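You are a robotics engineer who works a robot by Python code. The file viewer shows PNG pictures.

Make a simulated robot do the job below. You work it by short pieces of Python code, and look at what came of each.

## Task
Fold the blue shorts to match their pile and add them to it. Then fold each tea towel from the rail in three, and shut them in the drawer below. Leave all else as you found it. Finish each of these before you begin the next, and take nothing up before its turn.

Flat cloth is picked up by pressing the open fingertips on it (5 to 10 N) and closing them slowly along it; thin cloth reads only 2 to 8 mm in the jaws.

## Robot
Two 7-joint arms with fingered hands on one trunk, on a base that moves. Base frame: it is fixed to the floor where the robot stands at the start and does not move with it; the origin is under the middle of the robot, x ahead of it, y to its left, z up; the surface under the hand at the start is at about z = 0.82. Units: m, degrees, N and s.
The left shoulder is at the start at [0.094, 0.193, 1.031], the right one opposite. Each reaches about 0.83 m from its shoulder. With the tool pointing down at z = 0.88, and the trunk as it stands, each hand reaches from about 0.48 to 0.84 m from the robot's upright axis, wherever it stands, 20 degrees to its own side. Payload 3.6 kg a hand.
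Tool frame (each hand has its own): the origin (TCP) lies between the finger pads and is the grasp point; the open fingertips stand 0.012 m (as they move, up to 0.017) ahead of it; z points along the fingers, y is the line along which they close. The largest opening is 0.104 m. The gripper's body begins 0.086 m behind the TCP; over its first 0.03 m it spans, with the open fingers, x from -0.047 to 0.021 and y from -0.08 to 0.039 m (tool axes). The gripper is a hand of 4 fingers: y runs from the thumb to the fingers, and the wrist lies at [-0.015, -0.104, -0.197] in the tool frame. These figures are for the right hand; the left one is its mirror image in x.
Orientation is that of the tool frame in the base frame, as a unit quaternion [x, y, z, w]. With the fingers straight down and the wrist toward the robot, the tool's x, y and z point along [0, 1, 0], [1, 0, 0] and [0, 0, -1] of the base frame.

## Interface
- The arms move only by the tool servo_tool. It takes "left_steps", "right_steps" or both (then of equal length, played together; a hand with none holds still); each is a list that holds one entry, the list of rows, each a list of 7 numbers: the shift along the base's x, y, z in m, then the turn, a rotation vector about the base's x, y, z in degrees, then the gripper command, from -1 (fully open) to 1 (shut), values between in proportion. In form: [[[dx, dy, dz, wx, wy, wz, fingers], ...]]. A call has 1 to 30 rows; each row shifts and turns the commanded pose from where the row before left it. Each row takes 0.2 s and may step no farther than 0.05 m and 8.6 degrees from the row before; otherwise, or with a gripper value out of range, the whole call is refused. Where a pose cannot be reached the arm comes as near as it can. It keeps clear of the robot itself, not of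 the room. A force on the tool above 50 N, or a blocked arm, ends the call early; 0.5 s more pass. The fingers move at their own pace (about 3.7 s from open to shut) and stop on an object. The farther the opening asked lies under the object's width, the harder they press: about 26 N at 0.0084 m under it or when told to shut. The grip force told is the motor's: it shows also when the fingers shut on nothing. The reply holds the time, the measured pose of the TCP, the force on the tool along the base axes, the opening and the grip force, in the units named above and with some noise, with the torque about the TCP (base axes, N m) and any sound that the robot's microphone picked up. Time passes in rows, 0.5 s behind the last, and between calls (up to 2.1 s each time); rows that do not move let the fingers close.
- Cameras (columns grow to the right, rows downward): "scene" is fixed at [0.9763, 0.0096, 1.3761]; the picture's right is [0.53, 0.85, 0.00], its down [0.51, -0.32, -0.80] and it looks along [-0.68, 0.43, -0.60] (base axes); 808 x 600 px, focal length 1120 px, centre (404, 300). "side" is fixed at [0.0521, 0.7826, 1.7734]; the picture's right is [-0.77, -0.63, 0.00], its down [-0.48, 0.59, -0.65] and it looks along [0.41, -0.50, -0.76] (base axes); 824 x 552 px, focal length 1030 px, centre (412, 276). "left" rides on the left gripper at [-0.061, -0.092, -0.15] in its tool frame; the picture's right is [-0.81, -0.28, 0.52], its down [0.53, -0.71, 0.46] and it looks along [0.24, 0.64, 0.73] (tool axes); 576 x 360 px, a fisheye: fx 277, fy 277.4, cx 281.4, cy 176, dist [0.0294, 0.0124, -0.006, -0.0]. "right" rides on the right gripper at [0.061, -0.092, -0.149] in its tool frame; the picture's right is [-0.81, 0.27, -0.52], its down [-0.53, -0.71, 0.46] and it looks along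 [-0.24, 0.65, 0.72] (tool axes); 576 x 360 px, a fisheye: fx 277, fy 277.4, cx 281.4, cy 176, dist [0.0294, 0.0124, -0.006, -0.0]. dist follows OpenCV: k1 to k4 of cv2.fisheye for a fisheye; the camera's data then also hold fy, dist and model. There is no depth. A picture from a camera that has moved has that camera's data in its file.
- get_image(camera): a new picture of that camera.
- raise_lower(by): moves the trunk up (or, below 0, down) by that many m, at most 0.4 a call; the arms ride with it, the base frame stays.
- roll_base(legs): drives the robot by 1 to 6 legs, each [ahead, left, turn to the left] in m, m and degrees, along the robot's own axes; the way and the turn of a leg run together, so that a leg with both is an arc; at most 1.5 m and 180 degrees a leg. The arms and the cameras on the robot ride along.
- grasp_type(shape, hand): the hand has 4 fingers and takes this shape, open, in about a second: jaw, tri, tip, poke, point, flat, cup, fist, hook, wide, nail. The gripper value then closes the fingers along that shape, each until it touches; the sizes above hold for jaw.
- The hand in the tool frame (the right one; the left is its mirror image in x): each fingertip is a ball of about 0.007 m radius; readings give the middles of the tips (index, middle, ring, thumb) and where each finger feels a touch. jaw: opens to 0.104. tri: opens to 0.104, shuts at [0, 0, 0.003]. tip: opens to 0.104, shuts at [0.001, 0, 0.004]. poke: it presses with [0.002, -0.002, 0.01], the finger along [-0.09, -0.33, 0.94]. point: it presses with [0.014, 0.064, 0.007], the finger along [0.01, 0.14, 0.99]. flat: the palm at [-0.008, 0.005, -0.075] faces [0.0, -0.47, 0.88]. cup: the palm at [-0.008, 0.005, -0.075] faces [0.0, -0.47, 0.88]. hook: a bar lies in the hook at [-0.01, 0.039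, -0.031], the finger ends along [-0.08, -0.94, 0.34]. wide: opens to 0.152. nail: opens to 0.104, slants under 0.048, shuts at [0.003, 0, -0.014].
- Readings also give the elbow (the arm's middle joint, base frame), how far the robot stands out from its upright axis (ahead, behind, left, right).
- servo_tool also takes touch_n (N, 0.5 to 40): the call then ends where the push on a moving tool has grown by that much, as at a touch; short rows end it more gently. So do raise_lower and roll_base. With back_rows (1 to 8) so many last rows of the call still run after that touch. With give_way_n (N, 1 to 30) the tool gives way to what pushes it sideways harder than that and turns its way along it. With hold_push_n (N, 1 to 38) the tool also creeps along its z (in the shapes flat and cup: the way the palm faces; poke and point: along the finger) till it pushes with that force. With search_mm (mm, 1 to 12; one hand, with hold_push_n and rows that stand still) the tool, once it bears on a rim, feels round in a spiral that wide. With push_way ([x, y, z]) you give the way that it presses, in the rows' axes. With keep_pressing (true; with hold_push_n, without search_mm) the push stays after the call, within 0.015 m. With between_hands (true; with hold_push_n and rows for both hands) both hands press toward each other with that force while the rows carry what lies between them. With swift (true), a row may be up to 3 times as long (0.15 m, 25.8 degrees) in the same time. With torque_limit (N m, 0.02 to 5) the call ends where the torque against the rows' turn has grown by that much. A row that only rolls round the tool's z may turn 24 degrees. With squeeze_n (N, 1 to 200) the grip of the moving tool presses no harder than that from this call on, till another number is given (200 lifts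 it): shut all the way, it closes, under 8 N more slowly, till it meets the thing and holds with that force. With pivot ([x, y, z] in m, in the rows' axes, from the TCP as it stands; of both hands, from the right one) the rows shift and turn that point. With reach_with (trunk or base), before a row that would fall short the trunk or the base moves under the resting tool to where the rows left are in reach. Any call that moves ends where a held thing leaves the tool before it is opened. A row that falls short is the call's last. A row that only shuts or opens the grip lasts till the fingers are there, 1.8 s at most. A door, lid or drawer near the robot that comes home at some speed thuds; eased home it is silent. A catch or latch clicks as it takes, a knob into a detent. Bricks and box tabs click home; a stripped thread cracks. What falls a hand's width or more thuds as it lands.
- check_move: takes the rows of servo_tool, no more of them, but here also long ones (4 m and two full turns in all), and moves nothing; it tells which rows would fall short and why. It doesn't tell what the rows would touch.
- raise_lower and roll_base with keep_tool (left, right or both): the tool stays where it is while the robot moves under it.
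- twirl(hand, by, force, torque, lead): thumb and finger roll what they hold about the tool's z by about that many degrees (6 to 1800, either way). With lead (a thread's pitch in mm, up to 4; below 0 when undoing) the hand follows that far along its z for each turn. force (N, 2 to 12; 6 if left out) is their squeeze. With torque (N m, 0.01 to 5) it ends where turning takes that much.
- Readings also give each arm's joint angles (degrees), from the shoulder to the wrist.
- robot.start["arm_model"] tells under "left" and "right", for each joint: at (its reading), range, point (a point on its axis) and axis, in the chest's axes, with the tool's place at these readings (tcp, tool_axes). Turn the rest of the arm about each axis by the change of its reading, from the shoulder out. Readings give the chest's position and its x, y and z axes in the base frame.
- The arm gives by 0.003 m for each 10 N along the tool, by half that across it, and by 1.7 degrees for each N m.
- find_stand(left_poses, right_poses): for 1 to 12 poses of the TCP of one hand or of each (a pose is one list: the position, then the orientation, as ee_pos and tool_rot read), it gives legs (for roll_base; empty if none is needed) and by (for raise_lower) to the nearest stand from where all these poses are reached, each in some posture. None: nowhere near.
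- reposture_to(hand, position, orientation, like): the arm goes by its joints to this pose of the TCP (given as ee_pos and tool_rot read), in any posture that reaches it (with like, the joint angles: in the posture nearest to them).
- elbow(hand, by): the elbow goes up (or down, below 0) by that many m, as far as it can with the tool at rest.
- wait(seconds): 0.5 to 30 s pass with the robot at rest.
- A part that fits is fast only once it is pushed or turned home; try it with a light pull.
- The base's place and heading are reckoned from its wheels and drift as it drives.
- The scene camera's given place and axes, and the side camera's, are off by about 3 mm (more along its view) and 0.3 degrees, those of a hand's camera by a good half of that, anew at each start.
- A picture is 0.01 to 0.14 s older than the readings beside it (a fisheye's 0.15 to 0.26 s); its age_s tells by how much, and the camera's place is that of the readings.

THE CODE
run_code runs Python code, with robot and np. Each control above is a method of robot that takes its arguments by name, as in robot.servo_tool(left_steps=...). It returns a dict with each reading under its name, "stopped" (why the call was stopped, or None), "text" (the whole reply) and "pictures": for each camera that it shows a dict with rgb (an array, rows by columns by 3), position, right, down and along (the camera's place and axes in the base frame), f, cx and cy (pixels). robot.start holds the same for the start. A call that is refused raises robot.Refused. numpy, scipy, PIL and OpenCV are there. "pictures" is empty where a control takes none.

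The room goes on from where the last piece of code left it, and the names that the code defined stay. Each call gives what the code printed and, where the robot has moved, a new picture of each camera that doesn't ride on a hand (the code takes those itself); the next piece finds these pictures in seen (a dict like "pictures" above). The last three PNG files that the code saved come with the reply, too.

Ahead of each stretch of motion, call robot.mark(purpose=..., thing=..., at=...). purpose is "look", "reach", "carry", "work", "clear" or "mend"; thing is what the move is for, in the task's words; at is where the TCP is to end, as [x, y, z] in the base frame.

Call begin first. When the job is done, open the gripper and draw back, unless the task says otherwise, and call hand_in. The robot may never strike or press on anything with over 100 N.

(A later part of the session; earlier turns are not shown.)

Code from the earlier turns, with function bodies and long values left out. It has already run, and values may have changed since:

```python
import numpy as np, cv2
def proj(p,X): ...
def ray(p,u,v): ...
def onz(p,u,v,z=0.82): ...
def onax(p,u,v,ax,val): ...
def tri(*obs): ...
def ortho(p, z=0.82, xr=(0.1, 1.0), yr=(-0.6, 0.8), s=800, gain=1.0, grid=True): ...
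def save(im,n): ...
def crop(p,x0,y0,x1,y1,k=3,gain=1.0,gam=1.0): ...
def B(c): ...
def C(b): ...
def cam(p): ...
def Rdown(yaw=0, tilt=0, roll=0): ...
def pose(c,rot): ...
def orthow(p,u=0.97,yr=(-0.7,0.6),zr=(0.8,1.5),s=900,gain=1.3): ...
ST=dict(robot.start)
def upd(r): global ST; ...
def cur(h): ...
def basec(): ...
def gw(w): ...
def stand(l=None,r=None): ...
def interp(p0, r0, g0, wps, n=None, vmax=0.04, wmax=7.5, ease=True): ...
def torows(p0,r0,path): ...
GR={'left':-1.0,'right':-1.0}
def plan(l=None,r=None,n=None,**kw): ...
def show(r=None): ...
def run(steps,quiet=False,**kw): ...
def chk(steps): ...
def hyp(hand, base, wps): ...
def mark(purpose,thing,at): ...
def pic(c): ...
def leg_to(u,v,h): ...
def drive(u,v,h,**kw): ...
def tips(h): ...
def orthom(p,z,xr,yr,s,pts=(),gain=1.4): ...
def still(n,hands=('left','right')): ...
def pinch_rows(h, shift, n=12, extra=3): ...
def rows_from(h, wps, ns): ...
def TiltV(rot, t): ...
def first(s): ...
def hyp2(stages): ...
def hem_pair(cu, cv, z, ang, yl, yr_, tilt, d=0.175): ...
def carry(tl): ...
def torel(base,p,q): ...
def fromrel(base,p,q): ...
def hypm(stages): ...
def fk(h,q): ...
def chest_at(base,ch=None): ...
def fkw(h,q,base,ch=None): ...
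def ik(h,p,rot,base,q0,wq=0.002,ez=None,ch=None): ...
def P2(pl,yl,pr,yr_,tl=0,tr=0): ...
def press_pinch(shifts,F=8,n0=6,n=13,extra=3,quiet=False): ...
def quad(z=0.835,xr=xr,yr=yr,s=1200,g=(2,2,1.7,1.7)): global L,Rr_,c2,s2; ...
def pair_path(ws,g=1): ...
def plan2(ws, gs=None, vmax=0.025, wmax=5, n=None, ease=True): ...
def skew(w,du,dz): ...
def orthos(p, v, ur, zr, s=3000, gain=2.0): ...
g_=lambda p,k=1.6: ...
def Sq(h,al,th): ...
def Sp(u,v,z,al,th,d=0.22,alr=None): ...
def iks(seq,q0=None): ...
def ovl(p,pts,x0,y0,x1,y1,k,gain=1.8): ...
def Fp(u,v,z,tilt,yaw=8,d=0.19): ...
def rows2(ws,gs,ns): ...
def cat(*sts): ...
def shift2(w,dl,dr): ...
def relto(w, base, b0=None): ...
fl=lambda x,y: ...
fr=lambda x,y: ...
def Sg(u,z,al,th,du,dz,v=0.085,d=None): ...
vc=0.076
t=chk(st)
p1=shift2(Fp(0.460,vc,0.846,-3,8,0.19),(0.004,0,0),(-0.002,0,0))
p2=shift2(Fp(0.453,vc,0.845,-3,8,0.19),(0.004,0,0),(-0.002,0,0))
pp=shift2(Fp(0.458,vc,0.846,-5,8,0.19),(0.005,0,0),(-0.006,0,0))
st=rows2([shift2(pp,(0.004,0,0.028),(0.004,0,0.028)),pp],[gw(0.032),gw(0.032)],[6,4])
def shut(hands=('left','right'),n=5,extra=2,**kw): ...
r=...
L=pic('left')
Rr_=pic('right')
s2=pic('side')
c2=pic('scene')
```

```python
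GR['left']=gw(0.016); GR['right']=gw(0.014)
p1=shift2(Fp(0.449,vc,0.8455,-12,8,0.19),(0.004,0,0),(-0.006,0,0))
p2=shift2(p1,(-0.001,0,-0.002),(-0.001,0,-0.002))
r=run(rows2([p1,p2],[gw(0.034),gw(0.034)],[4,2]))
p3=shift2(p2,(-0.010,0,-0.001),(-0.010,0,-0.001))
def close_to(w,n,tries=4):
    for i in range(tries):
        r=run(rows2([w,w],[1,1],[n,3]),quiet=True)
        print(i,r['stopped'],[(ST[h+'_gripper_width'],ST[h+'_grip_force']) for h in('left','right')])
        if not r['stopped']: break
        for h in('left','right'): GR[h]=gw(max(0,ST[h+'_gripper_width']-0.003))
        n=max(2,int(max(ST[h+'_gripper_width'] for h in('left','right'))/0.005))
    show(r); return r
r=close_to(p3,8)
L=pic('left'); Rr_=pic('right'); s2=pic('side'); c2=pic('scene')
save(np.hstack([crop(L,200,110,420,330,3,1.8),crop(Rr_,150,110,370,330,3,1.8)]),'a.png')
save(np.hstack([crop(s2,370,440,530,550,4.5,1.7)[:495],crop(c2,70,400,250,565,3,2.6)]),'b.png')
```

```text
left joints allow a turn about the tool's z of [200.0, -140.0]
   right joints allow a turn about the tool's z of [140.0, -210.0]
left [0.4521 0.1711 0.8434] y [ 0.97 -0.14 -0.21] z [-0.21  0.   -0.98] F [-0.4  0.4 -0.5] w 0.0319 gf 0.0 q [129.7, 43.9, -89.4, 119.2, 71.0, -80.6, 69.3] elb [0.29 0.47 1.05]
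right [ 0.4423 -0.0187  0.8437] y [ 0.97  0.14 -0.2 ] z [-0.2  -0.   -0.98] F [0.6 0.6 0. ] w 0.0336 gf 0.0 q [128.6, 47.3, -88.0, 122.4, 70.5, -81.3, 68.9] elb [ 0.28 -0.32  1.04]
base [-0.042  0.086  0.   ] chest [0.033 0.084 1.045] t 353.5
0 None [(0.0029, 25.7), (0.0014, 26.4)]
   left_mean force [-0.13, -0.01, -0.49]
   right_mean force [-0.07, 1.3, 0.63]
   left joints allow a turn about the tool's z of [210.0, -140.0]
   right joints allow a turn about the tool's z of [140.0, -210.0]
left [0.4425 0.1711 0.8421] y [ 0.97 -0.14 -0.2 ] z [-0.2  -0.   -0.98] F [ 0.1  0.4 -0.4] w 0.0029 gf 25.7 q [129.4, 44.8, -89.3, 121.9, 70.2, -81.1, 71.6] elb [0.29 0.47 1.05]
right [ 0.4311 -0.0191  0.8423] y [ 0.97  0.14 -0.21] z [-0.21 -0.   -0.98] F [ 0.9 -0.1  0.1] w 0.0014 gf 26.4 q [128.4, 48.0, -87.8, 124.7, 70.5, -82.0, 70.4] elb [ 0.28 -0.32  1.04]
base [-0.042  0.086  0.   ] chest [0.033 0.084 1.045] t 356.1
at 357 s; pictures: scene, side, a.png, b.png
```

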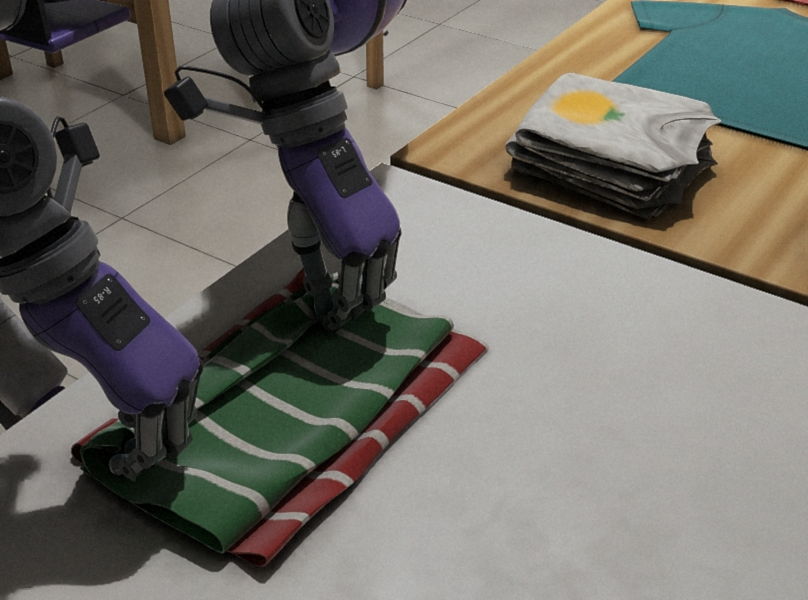

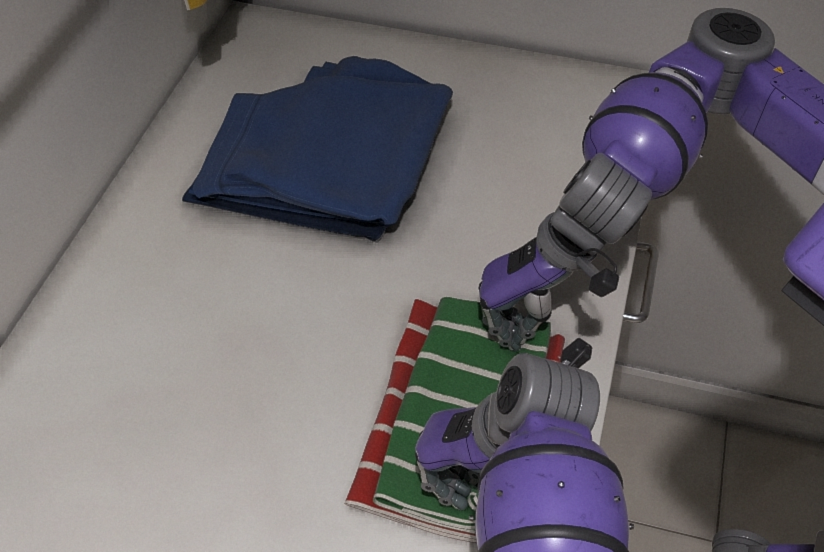

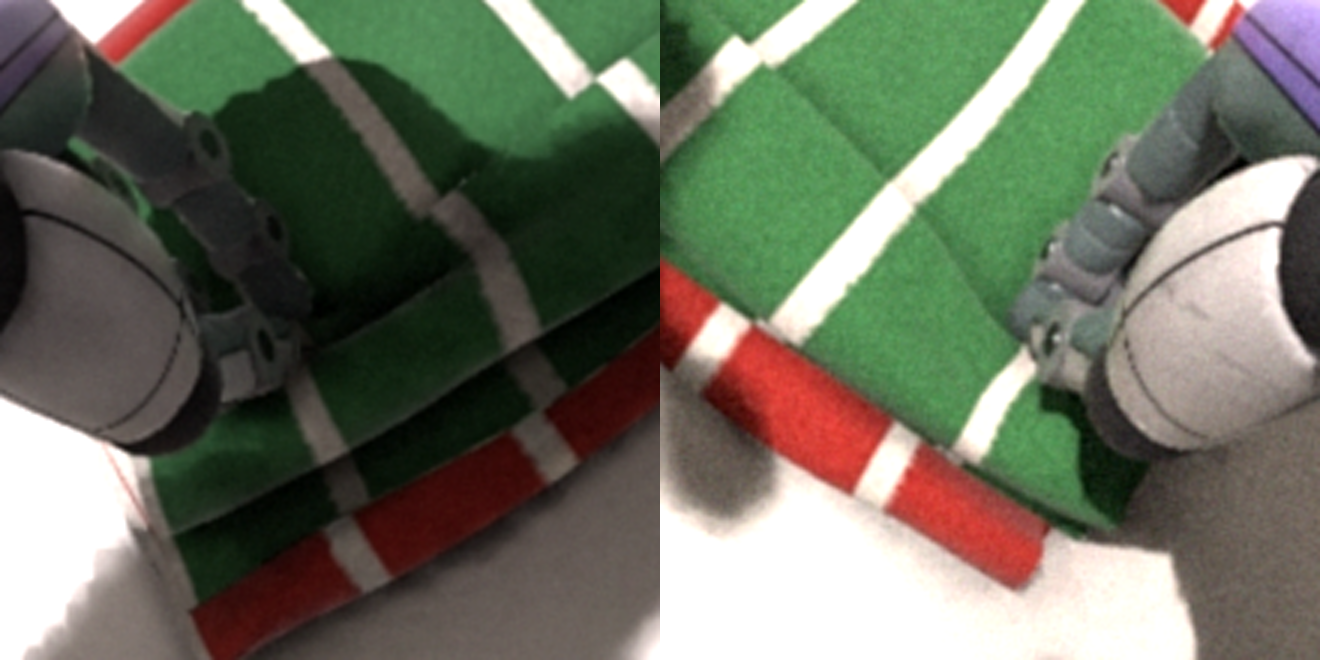

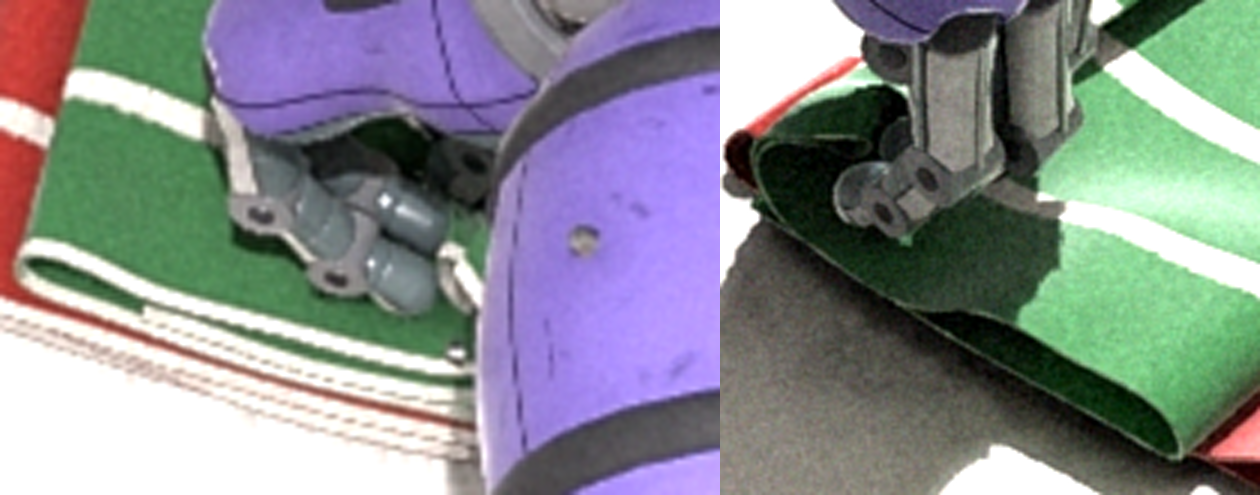

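```python
st=plan2([shift2(Fp(0.44,vc,0.868,-6,8,0.189),(0.004,0,0),(-0.004,0,0)),Fp(0.455,vc,0.90,0,9,0.189)],vmax=0.013); r=run(st)
L=pic('left'); Rr_=pic('right'); s2=pic('side'); c2=pic('scene')
save(np.hstack([crop(L,200,110,420,330,3,1.8),crop(Rr_,150,110,370,330,3,1.8)]),'a.png')
save(np.hstack([crop(s2,350,420,550,550,3.8,1.7)[:494],crop(c2,60,340,300,570,2.15,2.6)[:494]]),'b.png')
```

```text
STOPPED: stopped in row 3 (right hand): the held thing left the tool; the commanded pose is now the measured one
   left joints allow a turn about the tool's z of [220.0, -140.0]
   right joints allow a turn about the tool's z of [140.0, -220.0]
   stopped in row 3 (right hand) the held thing left the tool; the commanded pose is now the measured one
left [0.4424 0.1706 0.8606] y [ 0.98 -0.13 -0.14] z [-0.14 -0.   -0.99] F [-0.2  0.4 -0.4] w 0.001 gf 25.6 q [131.0, 45.2, -88.1, 124.5, 68.5, -82.6, 73.3] elb [0.29 0.48 1.06]
right [ 0.4337 -0.0189  0.8607] y [ 0.98  0.14 -0.14] z [-0.14  0.   -0.99] F [ 0.9  0.9 -0.3] w 0.0012 gf 26.6 q [129.7, 48.8, -86.4, 127.1, 68.7, -82.7, 71.8] elb [ 0.28 -0.33  1.05]
base [-0.042  0.086  0.   ] chest [0.033 0.083 1.045] t 358.3
at 360 s; pictures: scene, side, a.png, b.png
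```

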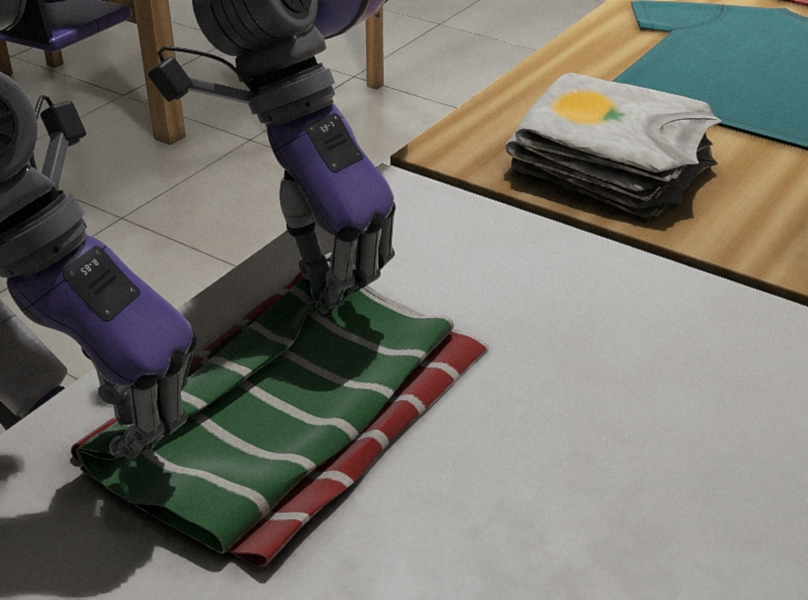

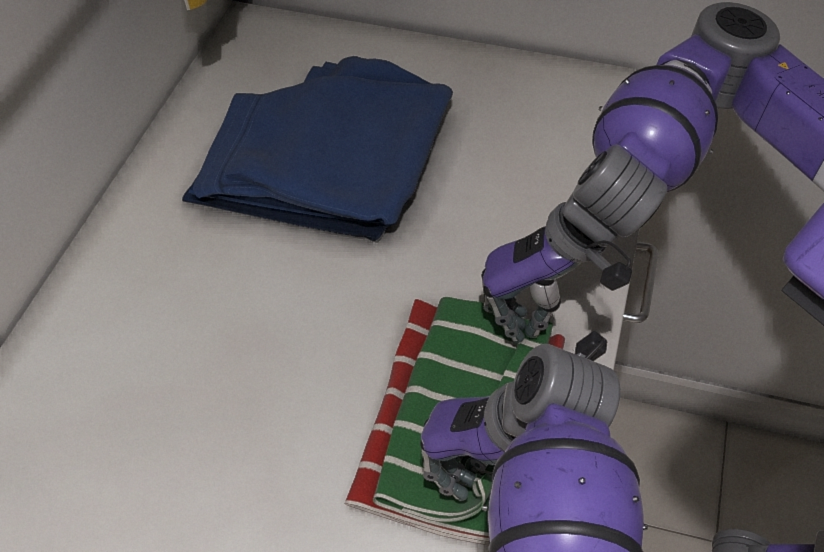

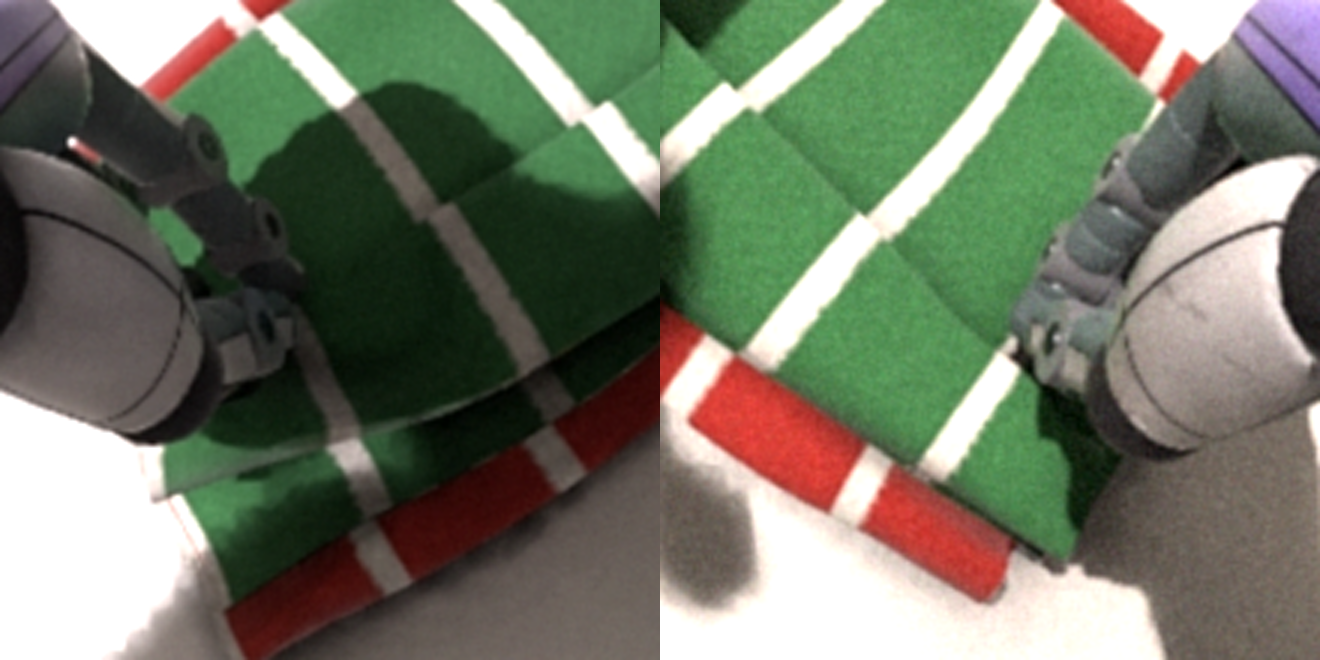

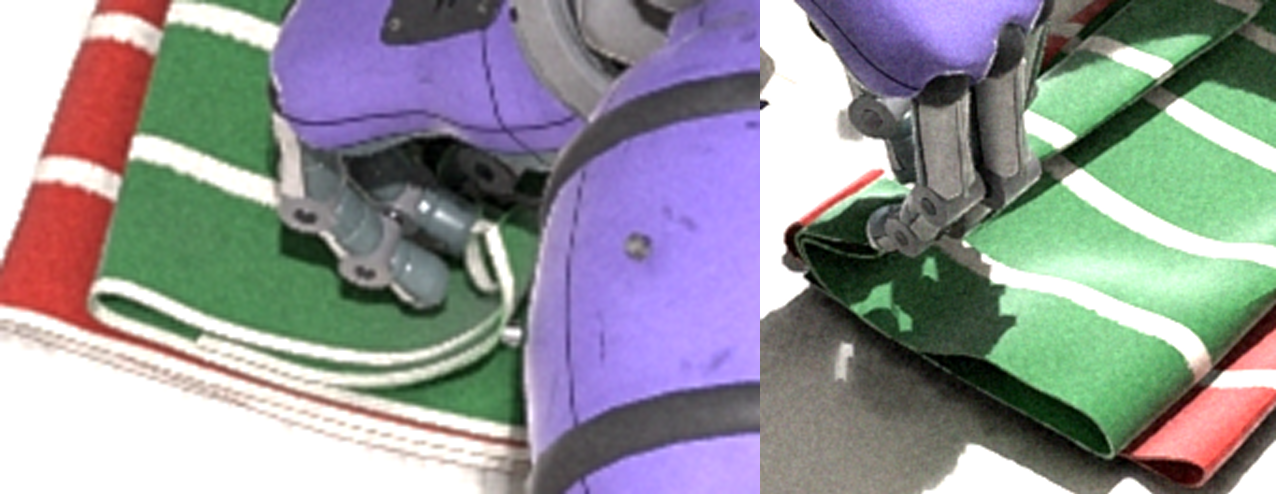

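```python
print('stripe2 end',tri((Rr_,221.7,185),(c2,197.2,409.8)))
print('stripe1 end',[onz(Rr_,268.3,228.3,z_).round(3) for z_ in (0.84,0.85,0.86)])
print('stripe1 bend',[onz(Rr_,241,267,z_).round(3) for z_ in (0.84,0.85)])
print('right end',[onax(c2,111,454,1,v_).round(3) for v_ in (-0.055,-0.062)], 'bend',[onax(c2,78,452,1,v_).round(3) for v_ in (-0.055,-0.062)])
print(tips('right').round(3))
save(crop(c2,60,380,230,520,7,3.0),'a.png')
```

```text
stripe2 end (array([0.4418, 0.026 , 0.8365]), [[1.4, 4.1], [4.1, -2.0]])
stripe1 end [array([ 0.438, -0.018,  0.84 ]), array([ 0.433, -0.015,  0.85 ]), array([ 0.429, -0.013,  0.86 ])]
stripe1 bend [array([ 0.402, -0.016,  0.84 ]), array([ 0.399, -0.013,  0.85 ])]
right end [array([ 0.438, -0.055,  0.855]), array([ 0.448, -0.062,  0.865])] bend [array([ 0.403, -0.055,  0.837]), array([ 0.413, -0.062,  0.848])]
[[ 0.442 -0.014  0.855]
 [ 0.438 -0.029  0.859]
 [ 0.44  -0.045  0.858]
 [ 0.44  -0.017  0.863]]
at 360 s; pictures: a.png
```

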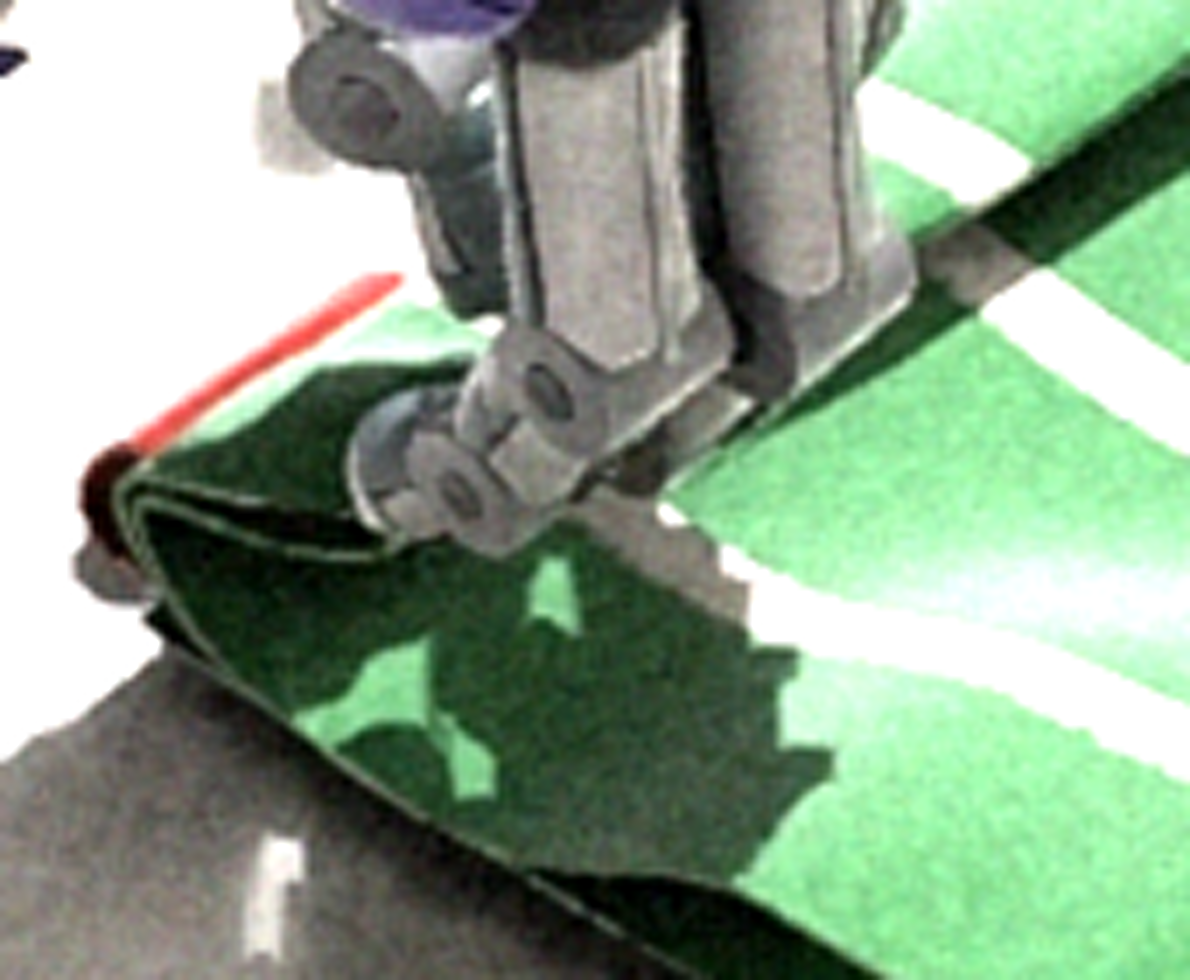

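```python
qR=Fp(0,0,0,-30)[3]
mark('mend','green tea towel',(0.424,-0.019,0.845))
st={'right_steps':rows_from('right',[((0.447,-0.019,0.866),Fp(0,0,0,-20)[3],gw(0.03)),((0.442,-0.019,0.8535),qR,gw(0.032)),((0.431,-0.019,0.853),qR,gw(0.03))],[5,3,3])}
t=chk(st); r=run(st)
Rr_=pic('right'); c2=pic('scene')
save(np.hstack([crop(Rr_,150,110,370,330,3,1.8),crop(c2,60,380,230,520,660/140,3.0)[:660]]),'a.png'); print(tips('right').round(3))
```

```text
check: every row is in reach
right fingertips at the last pose, as now bent (base frame): [[0.399, 0.164, 0.848], [0.408, 0.149, 0.847], [0.417, 0.137, 0.848], [0.394, 0.154, 0.854]]
   right joints allow a turn about the tool's z of [120.0, -130.0]
left [0.4427 0.1706 0.8602] y [ 0.98 -0.13 -0.14] z [-0.14 -0.   -0.99] F [-0.1  0.5 -0.6] w 0.001 gf 25.8 q [131.0, 45.2, -88.1, 124.4, 68.5, -82.6, 73.3] elb [0.29 0.48 1.06]
right [ 0.4308 -0.0186  0.8526] y [ 0.86  0.14 -0.5 ] z [-0.5   0.   -0.87] F [ 0.1  0.9 -0.2] w 0.0302 gf 0.0 q [127.8, 42.4, -84.6, 108.1, 89.2, -88.6, 59.1] elb [ 0.3  -0.3   1.04]
base [-0.042  0.086  0.   ] chest [0.033 0.084 1.045] t 363.1
[[ 0.447 -0.01   0.838]
 [ 0.449 -0.027  0.837]
 [ 0.452 -0.042  0.84 ]
 [ 0.41  -0.021  0.862]]
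at 363 s; pictures: scene, side, a.png
```

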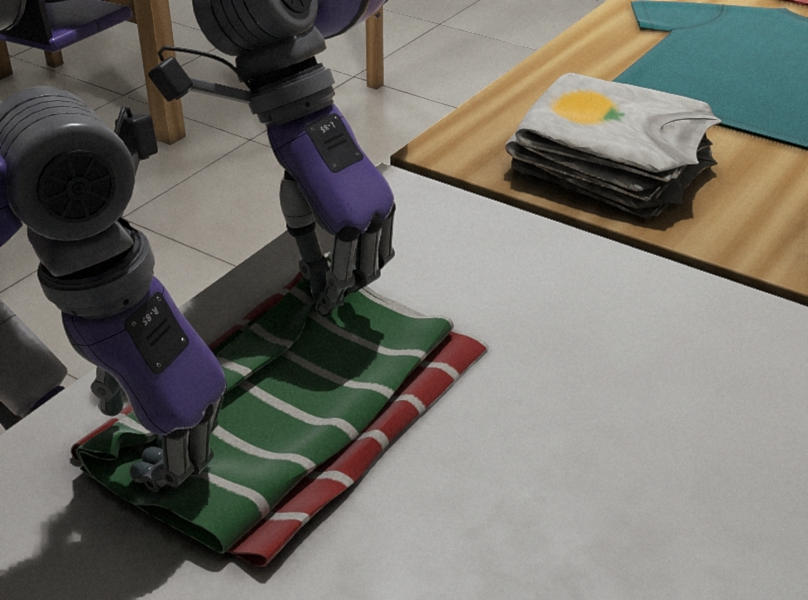

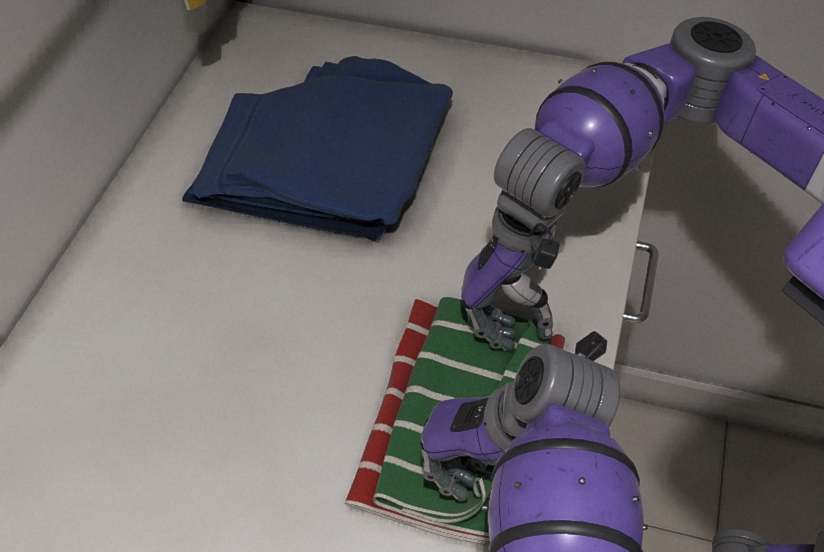

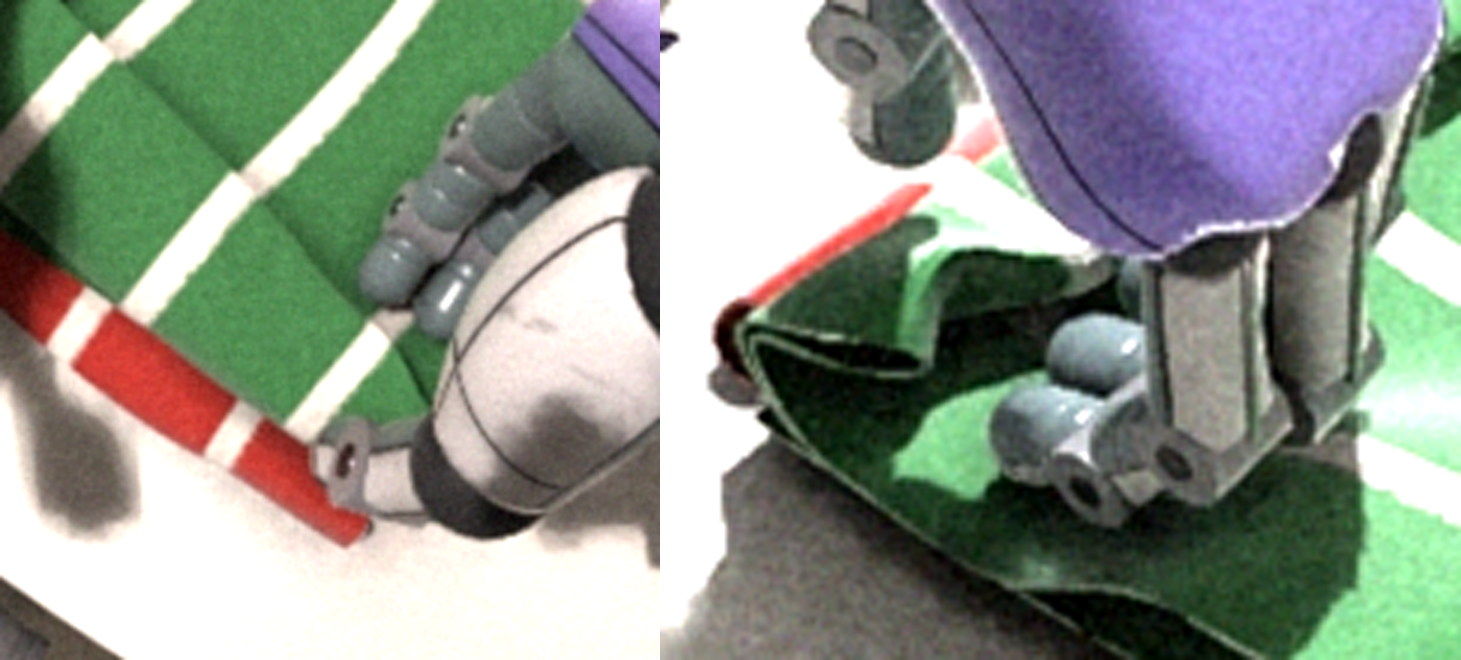

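```python
def close1(h,p,q,n,tries=4):
    for i in range(tries):
        r=run({h+'_steps':rows_from(h,[(p,q,1),(p,q,1)],[n,3])},quiet=True)
        print(i,r['stopped'],ST[h+'_gripper_width'],ST[h+'_grip_force'])
        if not r['stopped']: break
        GR[h]=gw(max(0,ST[h+'_gripper_width']-0.003)); n=max(2,int(ST[h+'_gripper_width']/0.005))
    return r
r=close1('right',np.array([0.418,-0.019,0.8435]),qR,7)
if not r['stopped']:
    st=plan2([shift2(Fp(0.44,vc,0.882,-8,8,0.189),(0.006,0,0.004),(-0.01,0,-0.006))],vmax=0.012); r=run(st)
L=pic('left'); Rr_=pic('right'); s2=pic('side'); c2=pic('scene')
save(np.hstack([crop(L,200,110,420,330,3,1.8),crop(Rr_,150,110,370,330,3,1.8)]),'a.png')
save(np.hstack([crop(s2,350,420,550,550,3.8,1.7)[:494],crop(c2,40,340,280,570,2.15,2.6)[:494]]),'b.png')
```

```text
0 None 0.0024 25.9
   left joints allow a turn about the tool's z of [210.0, -140.0]
   right joints allow a turn about the tool's z of [140.0, -220.0]
left [0.4459 0.1703 0.8862] y [ 0.98 -0.13 -0.14] z [-0.14  0.   -0.99] F [ 0.2 -0.1 -0.5] w 0.001 gf 26.2 q [133.2, 44.6, -85.8, 122.8, 72.1, -84.5, 71.5] elb [0.29 0.47 1.07]
right [ 0.4294 -0.0185  0.8759] y [ 0.98  0.14 -0.14] z [-0.14  0.   -0.99] F [ 0.8  0.6 -0.2] w 0.0 gf 26.1 q [130.5, 48.7, -84.3, 127.5, 70.8, -84.9, 71.7] elb [ 0.28 -0.32  1.06]
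base [-0.042  0.086  0.   ] chest [0.033 0.084 1.046] t 368.0
at 368 s; pictures: scene, side, a.png, b.png
```

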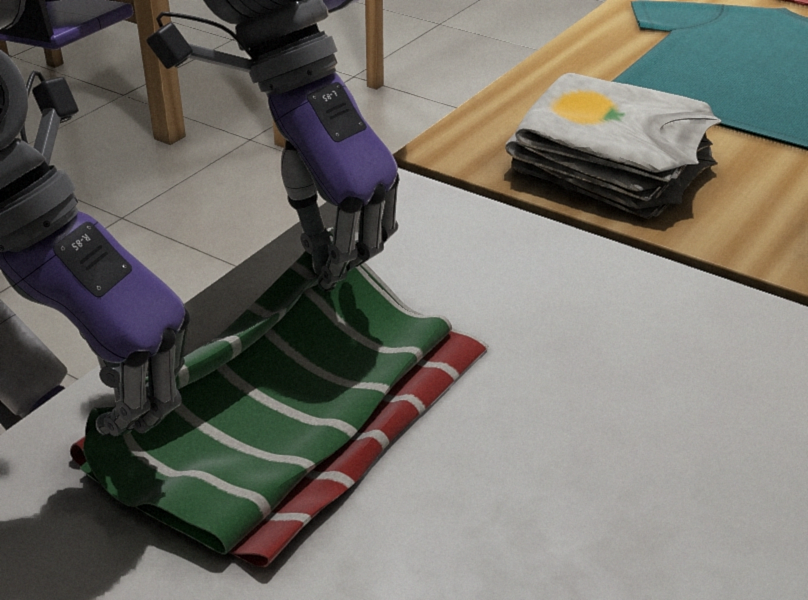

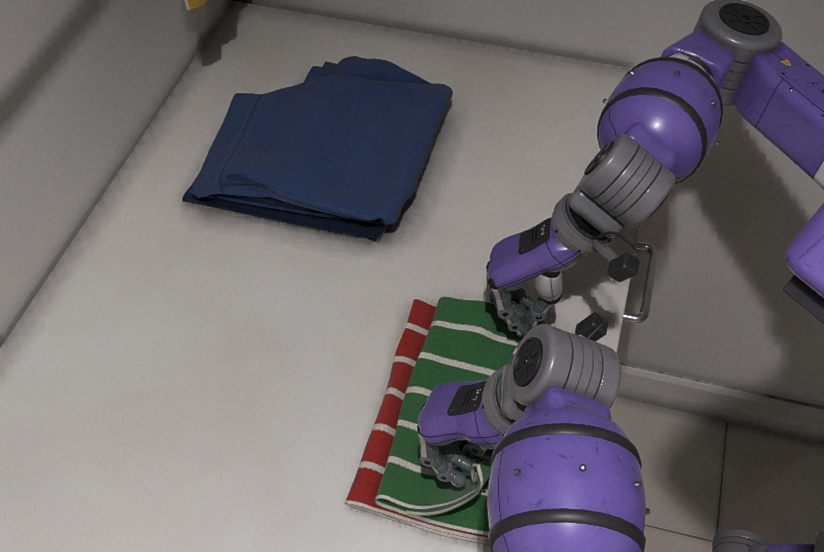

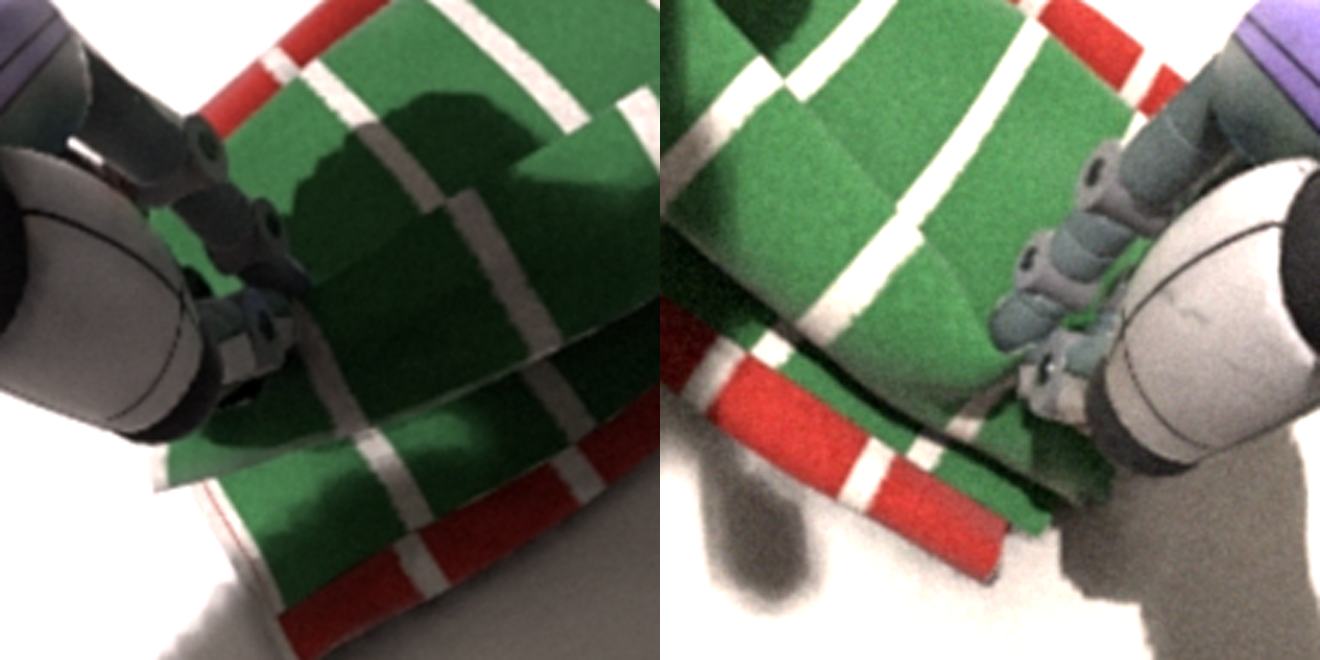

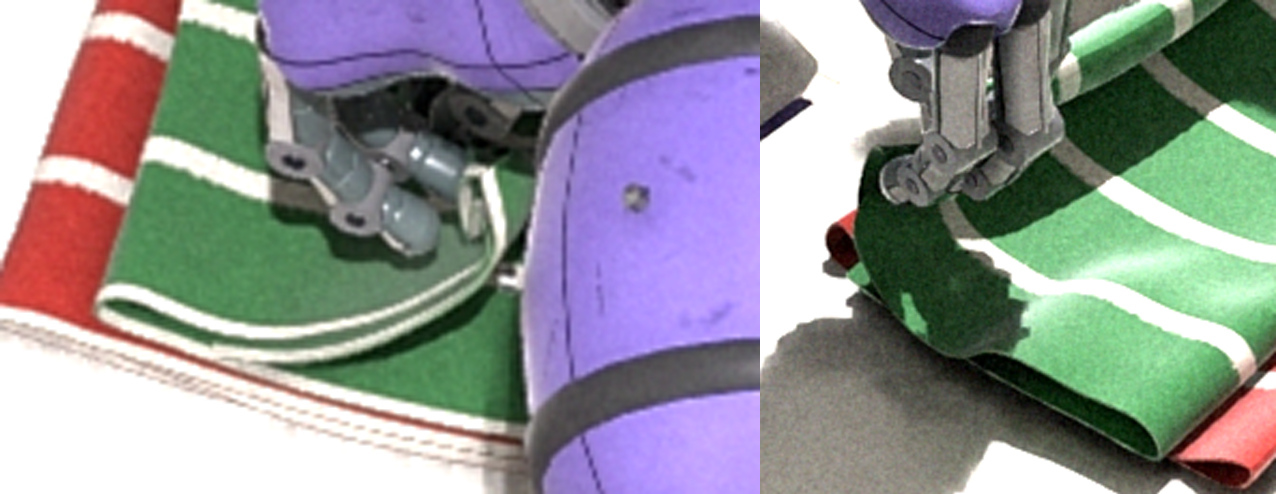

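```python
mark('mend','green tea towel',Fp(0.57,vc,0.975,20)[0])
ws=[Fp(0.475,vc,0.925,2,9,0.189),Fp(0.525,vc,0.962,12,9,0.189),Fp(0.572,vc,0.975,20,9,0.189)]
st=plan2(ws,vmax=0.015); t=chk(st)
if t.startswith('every'): r=run(st)
s2=pic('side'); c2=pic('scene'); L=pic('left'); Rr_=pic('right')
save(np.hstack([crop(s2,300,370,480,550,4,1.7),crop(c2,130,280,370,600,2.25,2.6)]),'a.png')
save(np.hstack([crop(L,200,110,420,330,3,1.8),crop(Rr_,150,110,370,330,3,1.8)]),'b.png')
```

```text
check: every row is in reach
left fingertips at the last pose, as now bent (base frame): [[0.471, 0.382, 0.974], [0.452, 0.399, 0.976], [0.45, 0.417, 0.978], [0.459, 0.385, 0.977]]
right fingertips at the last pose, as now bent (base frame): [[0.532, 0.226, 0.973], [0.544, 0.209, 0.974], [0.545, 0.192, 0.975], [0.53, 0.213, 0.973]]
   left joints allow a turn about the tool's z of [200.0, -130.0]
   right joints allow a turn about the tool's z of [130.0, -200.0]
left [0.572  0.1704 0.9749] y [ 0.93 -0.17  0.34] z [ 0.34 -0.   -0.94] F [-0.6 -0.5  0.2] w 0.0005 gf 26.3 q [136.9, 42.3, -85.6, 113.1, 49.8, -73.8, 65.7] elb [0.29 0.46 1.08]
right [ 0.5719 -0.0186  0.975 ] y [0.93 0.16 0.35] z [ 0.35  0.01 -0.94] F [ 0.9 -0.1 -0.9] w 0.0 gf 26.3 q [135.3, 44.9, -83.7, 114.1, 49.3, -73.4, 64.2] elb [ 0.29 -0.31  1.08]
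base [-0.042  0.086  0.   ] chest [0.033 0.084 1.045] t 371.6
at 373 s; pictures: scene, side, a.png, b.png
```

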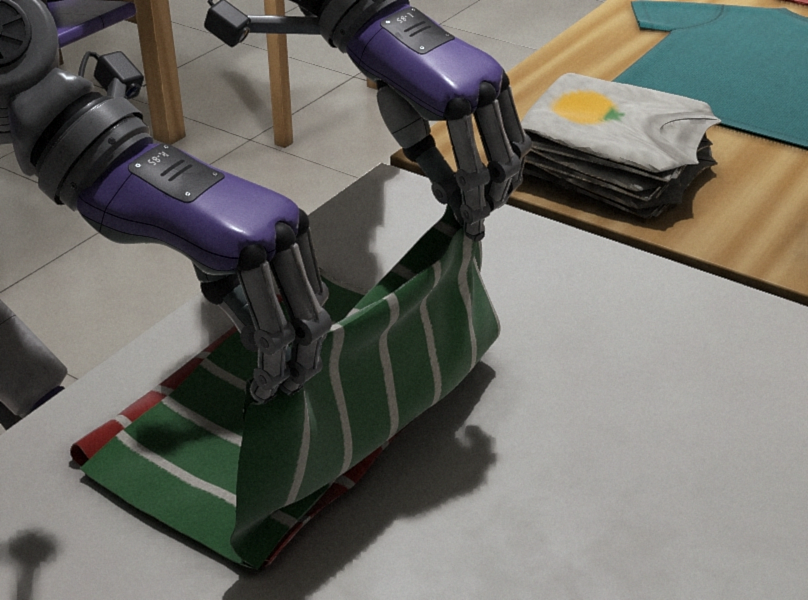

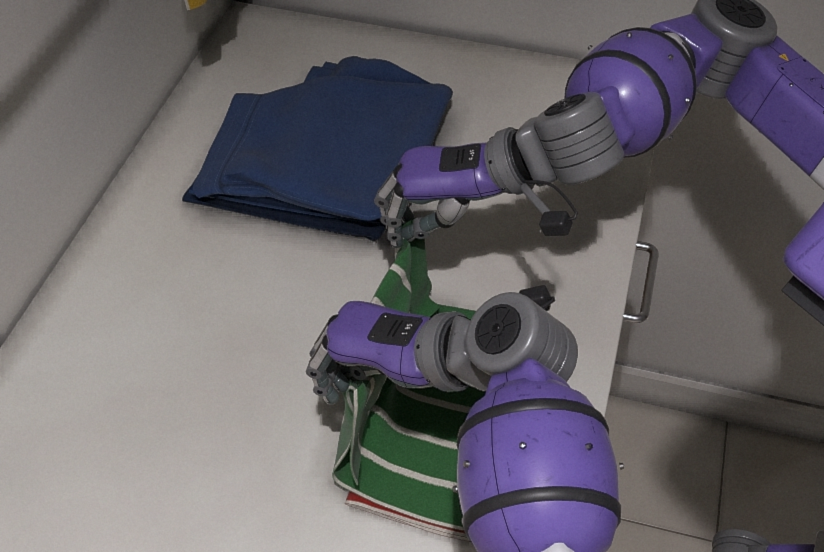

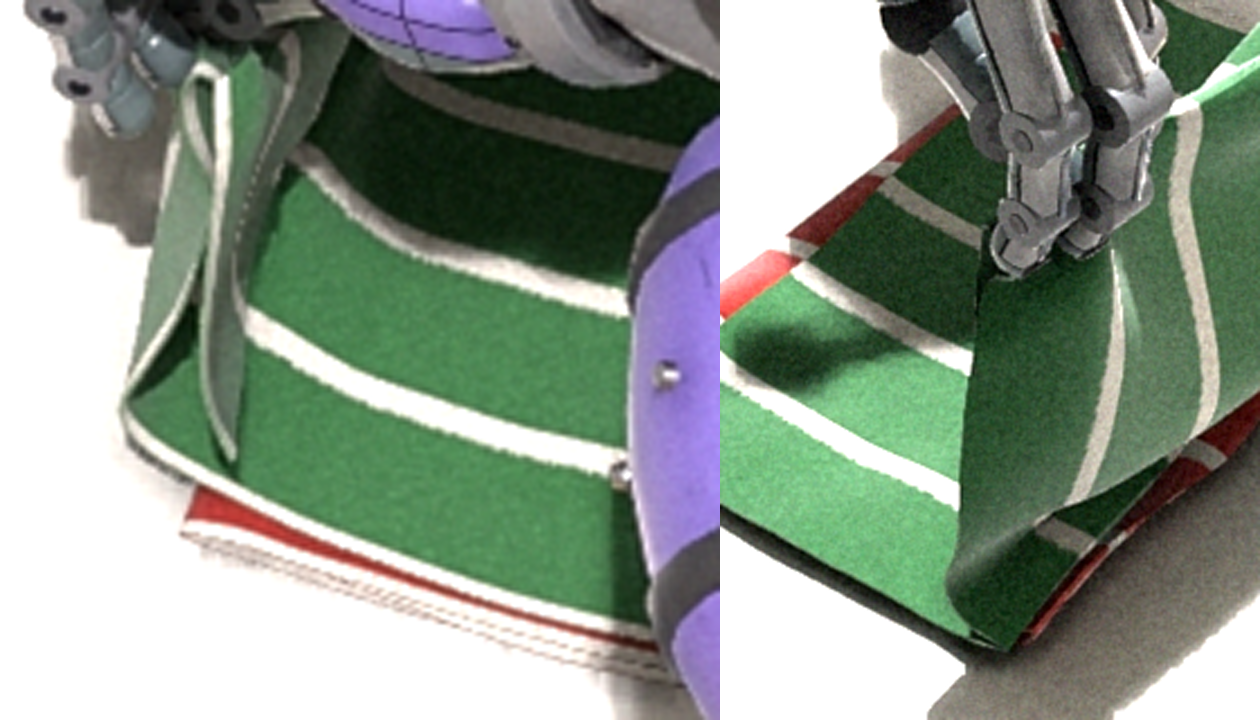

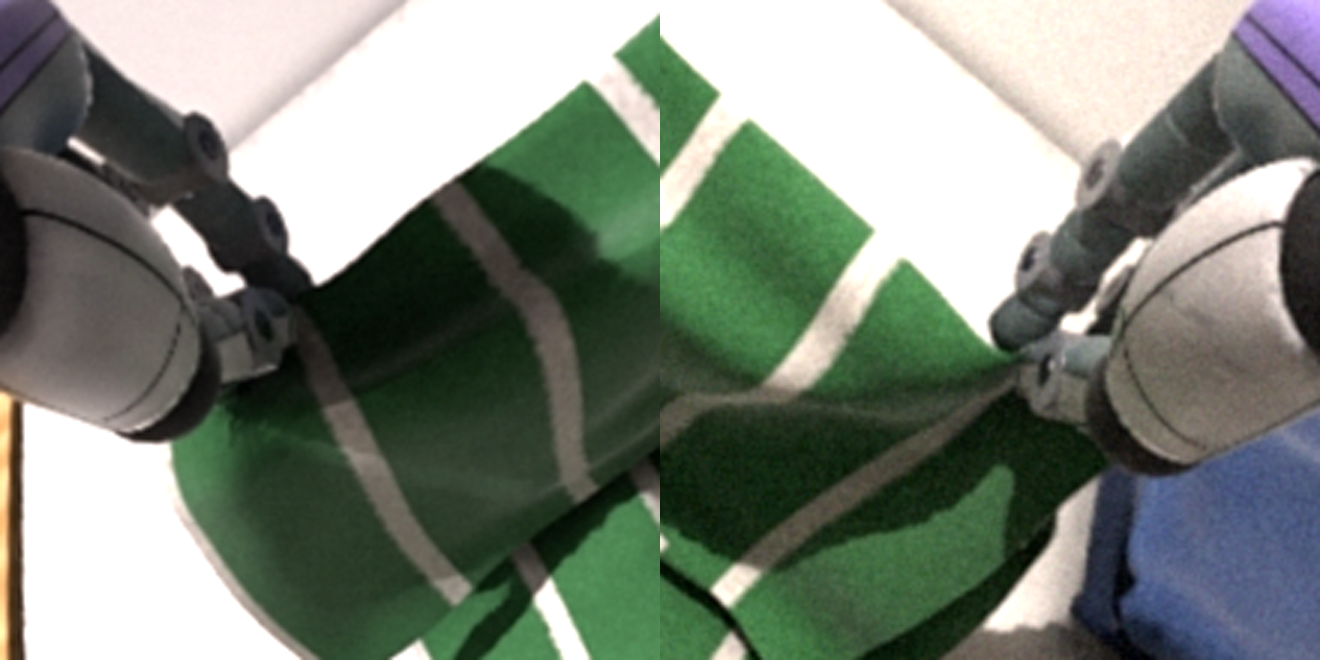

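```python
mark('mend','green tea towel',Fp(0.426,vc,0.852,12)[0])
ws=[Fp(0.548,vc,0.962,22,10,0.189),Fp(0.498,vc,0.922,22,13,0.189)]
st=plan2(ws,vmax=0.014); r=run(st,quiet=True); print(r['stopped'])
M1=(pic('side'),pic('scene'))
if not r['stopped']:
    ws=[Fp(0.456,vc,0.882,17,16,0.189),Fp(0.428,vc,0.853,11,17,0.189)]
    st=plan2(ws,vmax=0.014); t=chk(st)
    if t.startswith('every'): r=run(st)
s2=pic('side'); c2=pic('scene')
save(np.vstack([np.hstack([crop(a_,330,400,530,550,3.6,1.7),crop(b_,60,330,300,570,2.25,2.6)]) for a_,b_ in (M1,(s2,c2))]),'a.png')
```

```text
None
check: every row is in reach
left fingertips at the last pose, as now bent (base frame): [[0.338, 0.321, 0.849], [0.321, 0.34, 0.854], [0.321, 0.358, 0.855], [0.327, 0.325, 0.856]]
right fingertips at the last pose, as now bent (base frame): [[0.399, 0.167, 0.849], [0.413, 0.152, 0.851], [0.417, 0.136, 0.853], [0.398, 0.155, 0.852]]
   left joints allow a turn about the tool's z of [240.0, -90.0]
   right joints allow a turn about the tool's z of [90.0, -240.0]
left [0.4283 0.1705 0.853 ] y [ 0.94 -0.29  0.18] z [ 0.19  0.   -0.98] F [-0.3 -0.1  0.3] w 0.0005 gf 26.2 q [127.1, 51.7, -92.3, 141.1, 42.4, -78.5, 76.9] elb [0.27 0.5  1.04]
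right [ 0.4277 -0.0182  0.8529] y [0.94 0.29 0.18] z [ 0.19  0.   -0.98] F [ 1.1  0.4 -0.4] w 0.0 gf 26.2 q [125.0, 55.3, -90.1, 141.8, 42.7, -77.1, 73.9] elb [ 0.25 -0.35  1.03]
base [-0.042  0.086  0.   ] chest [0.033 0.084 1.046] t 377.6
at 378 s; pictures: scene, side, a.png
```

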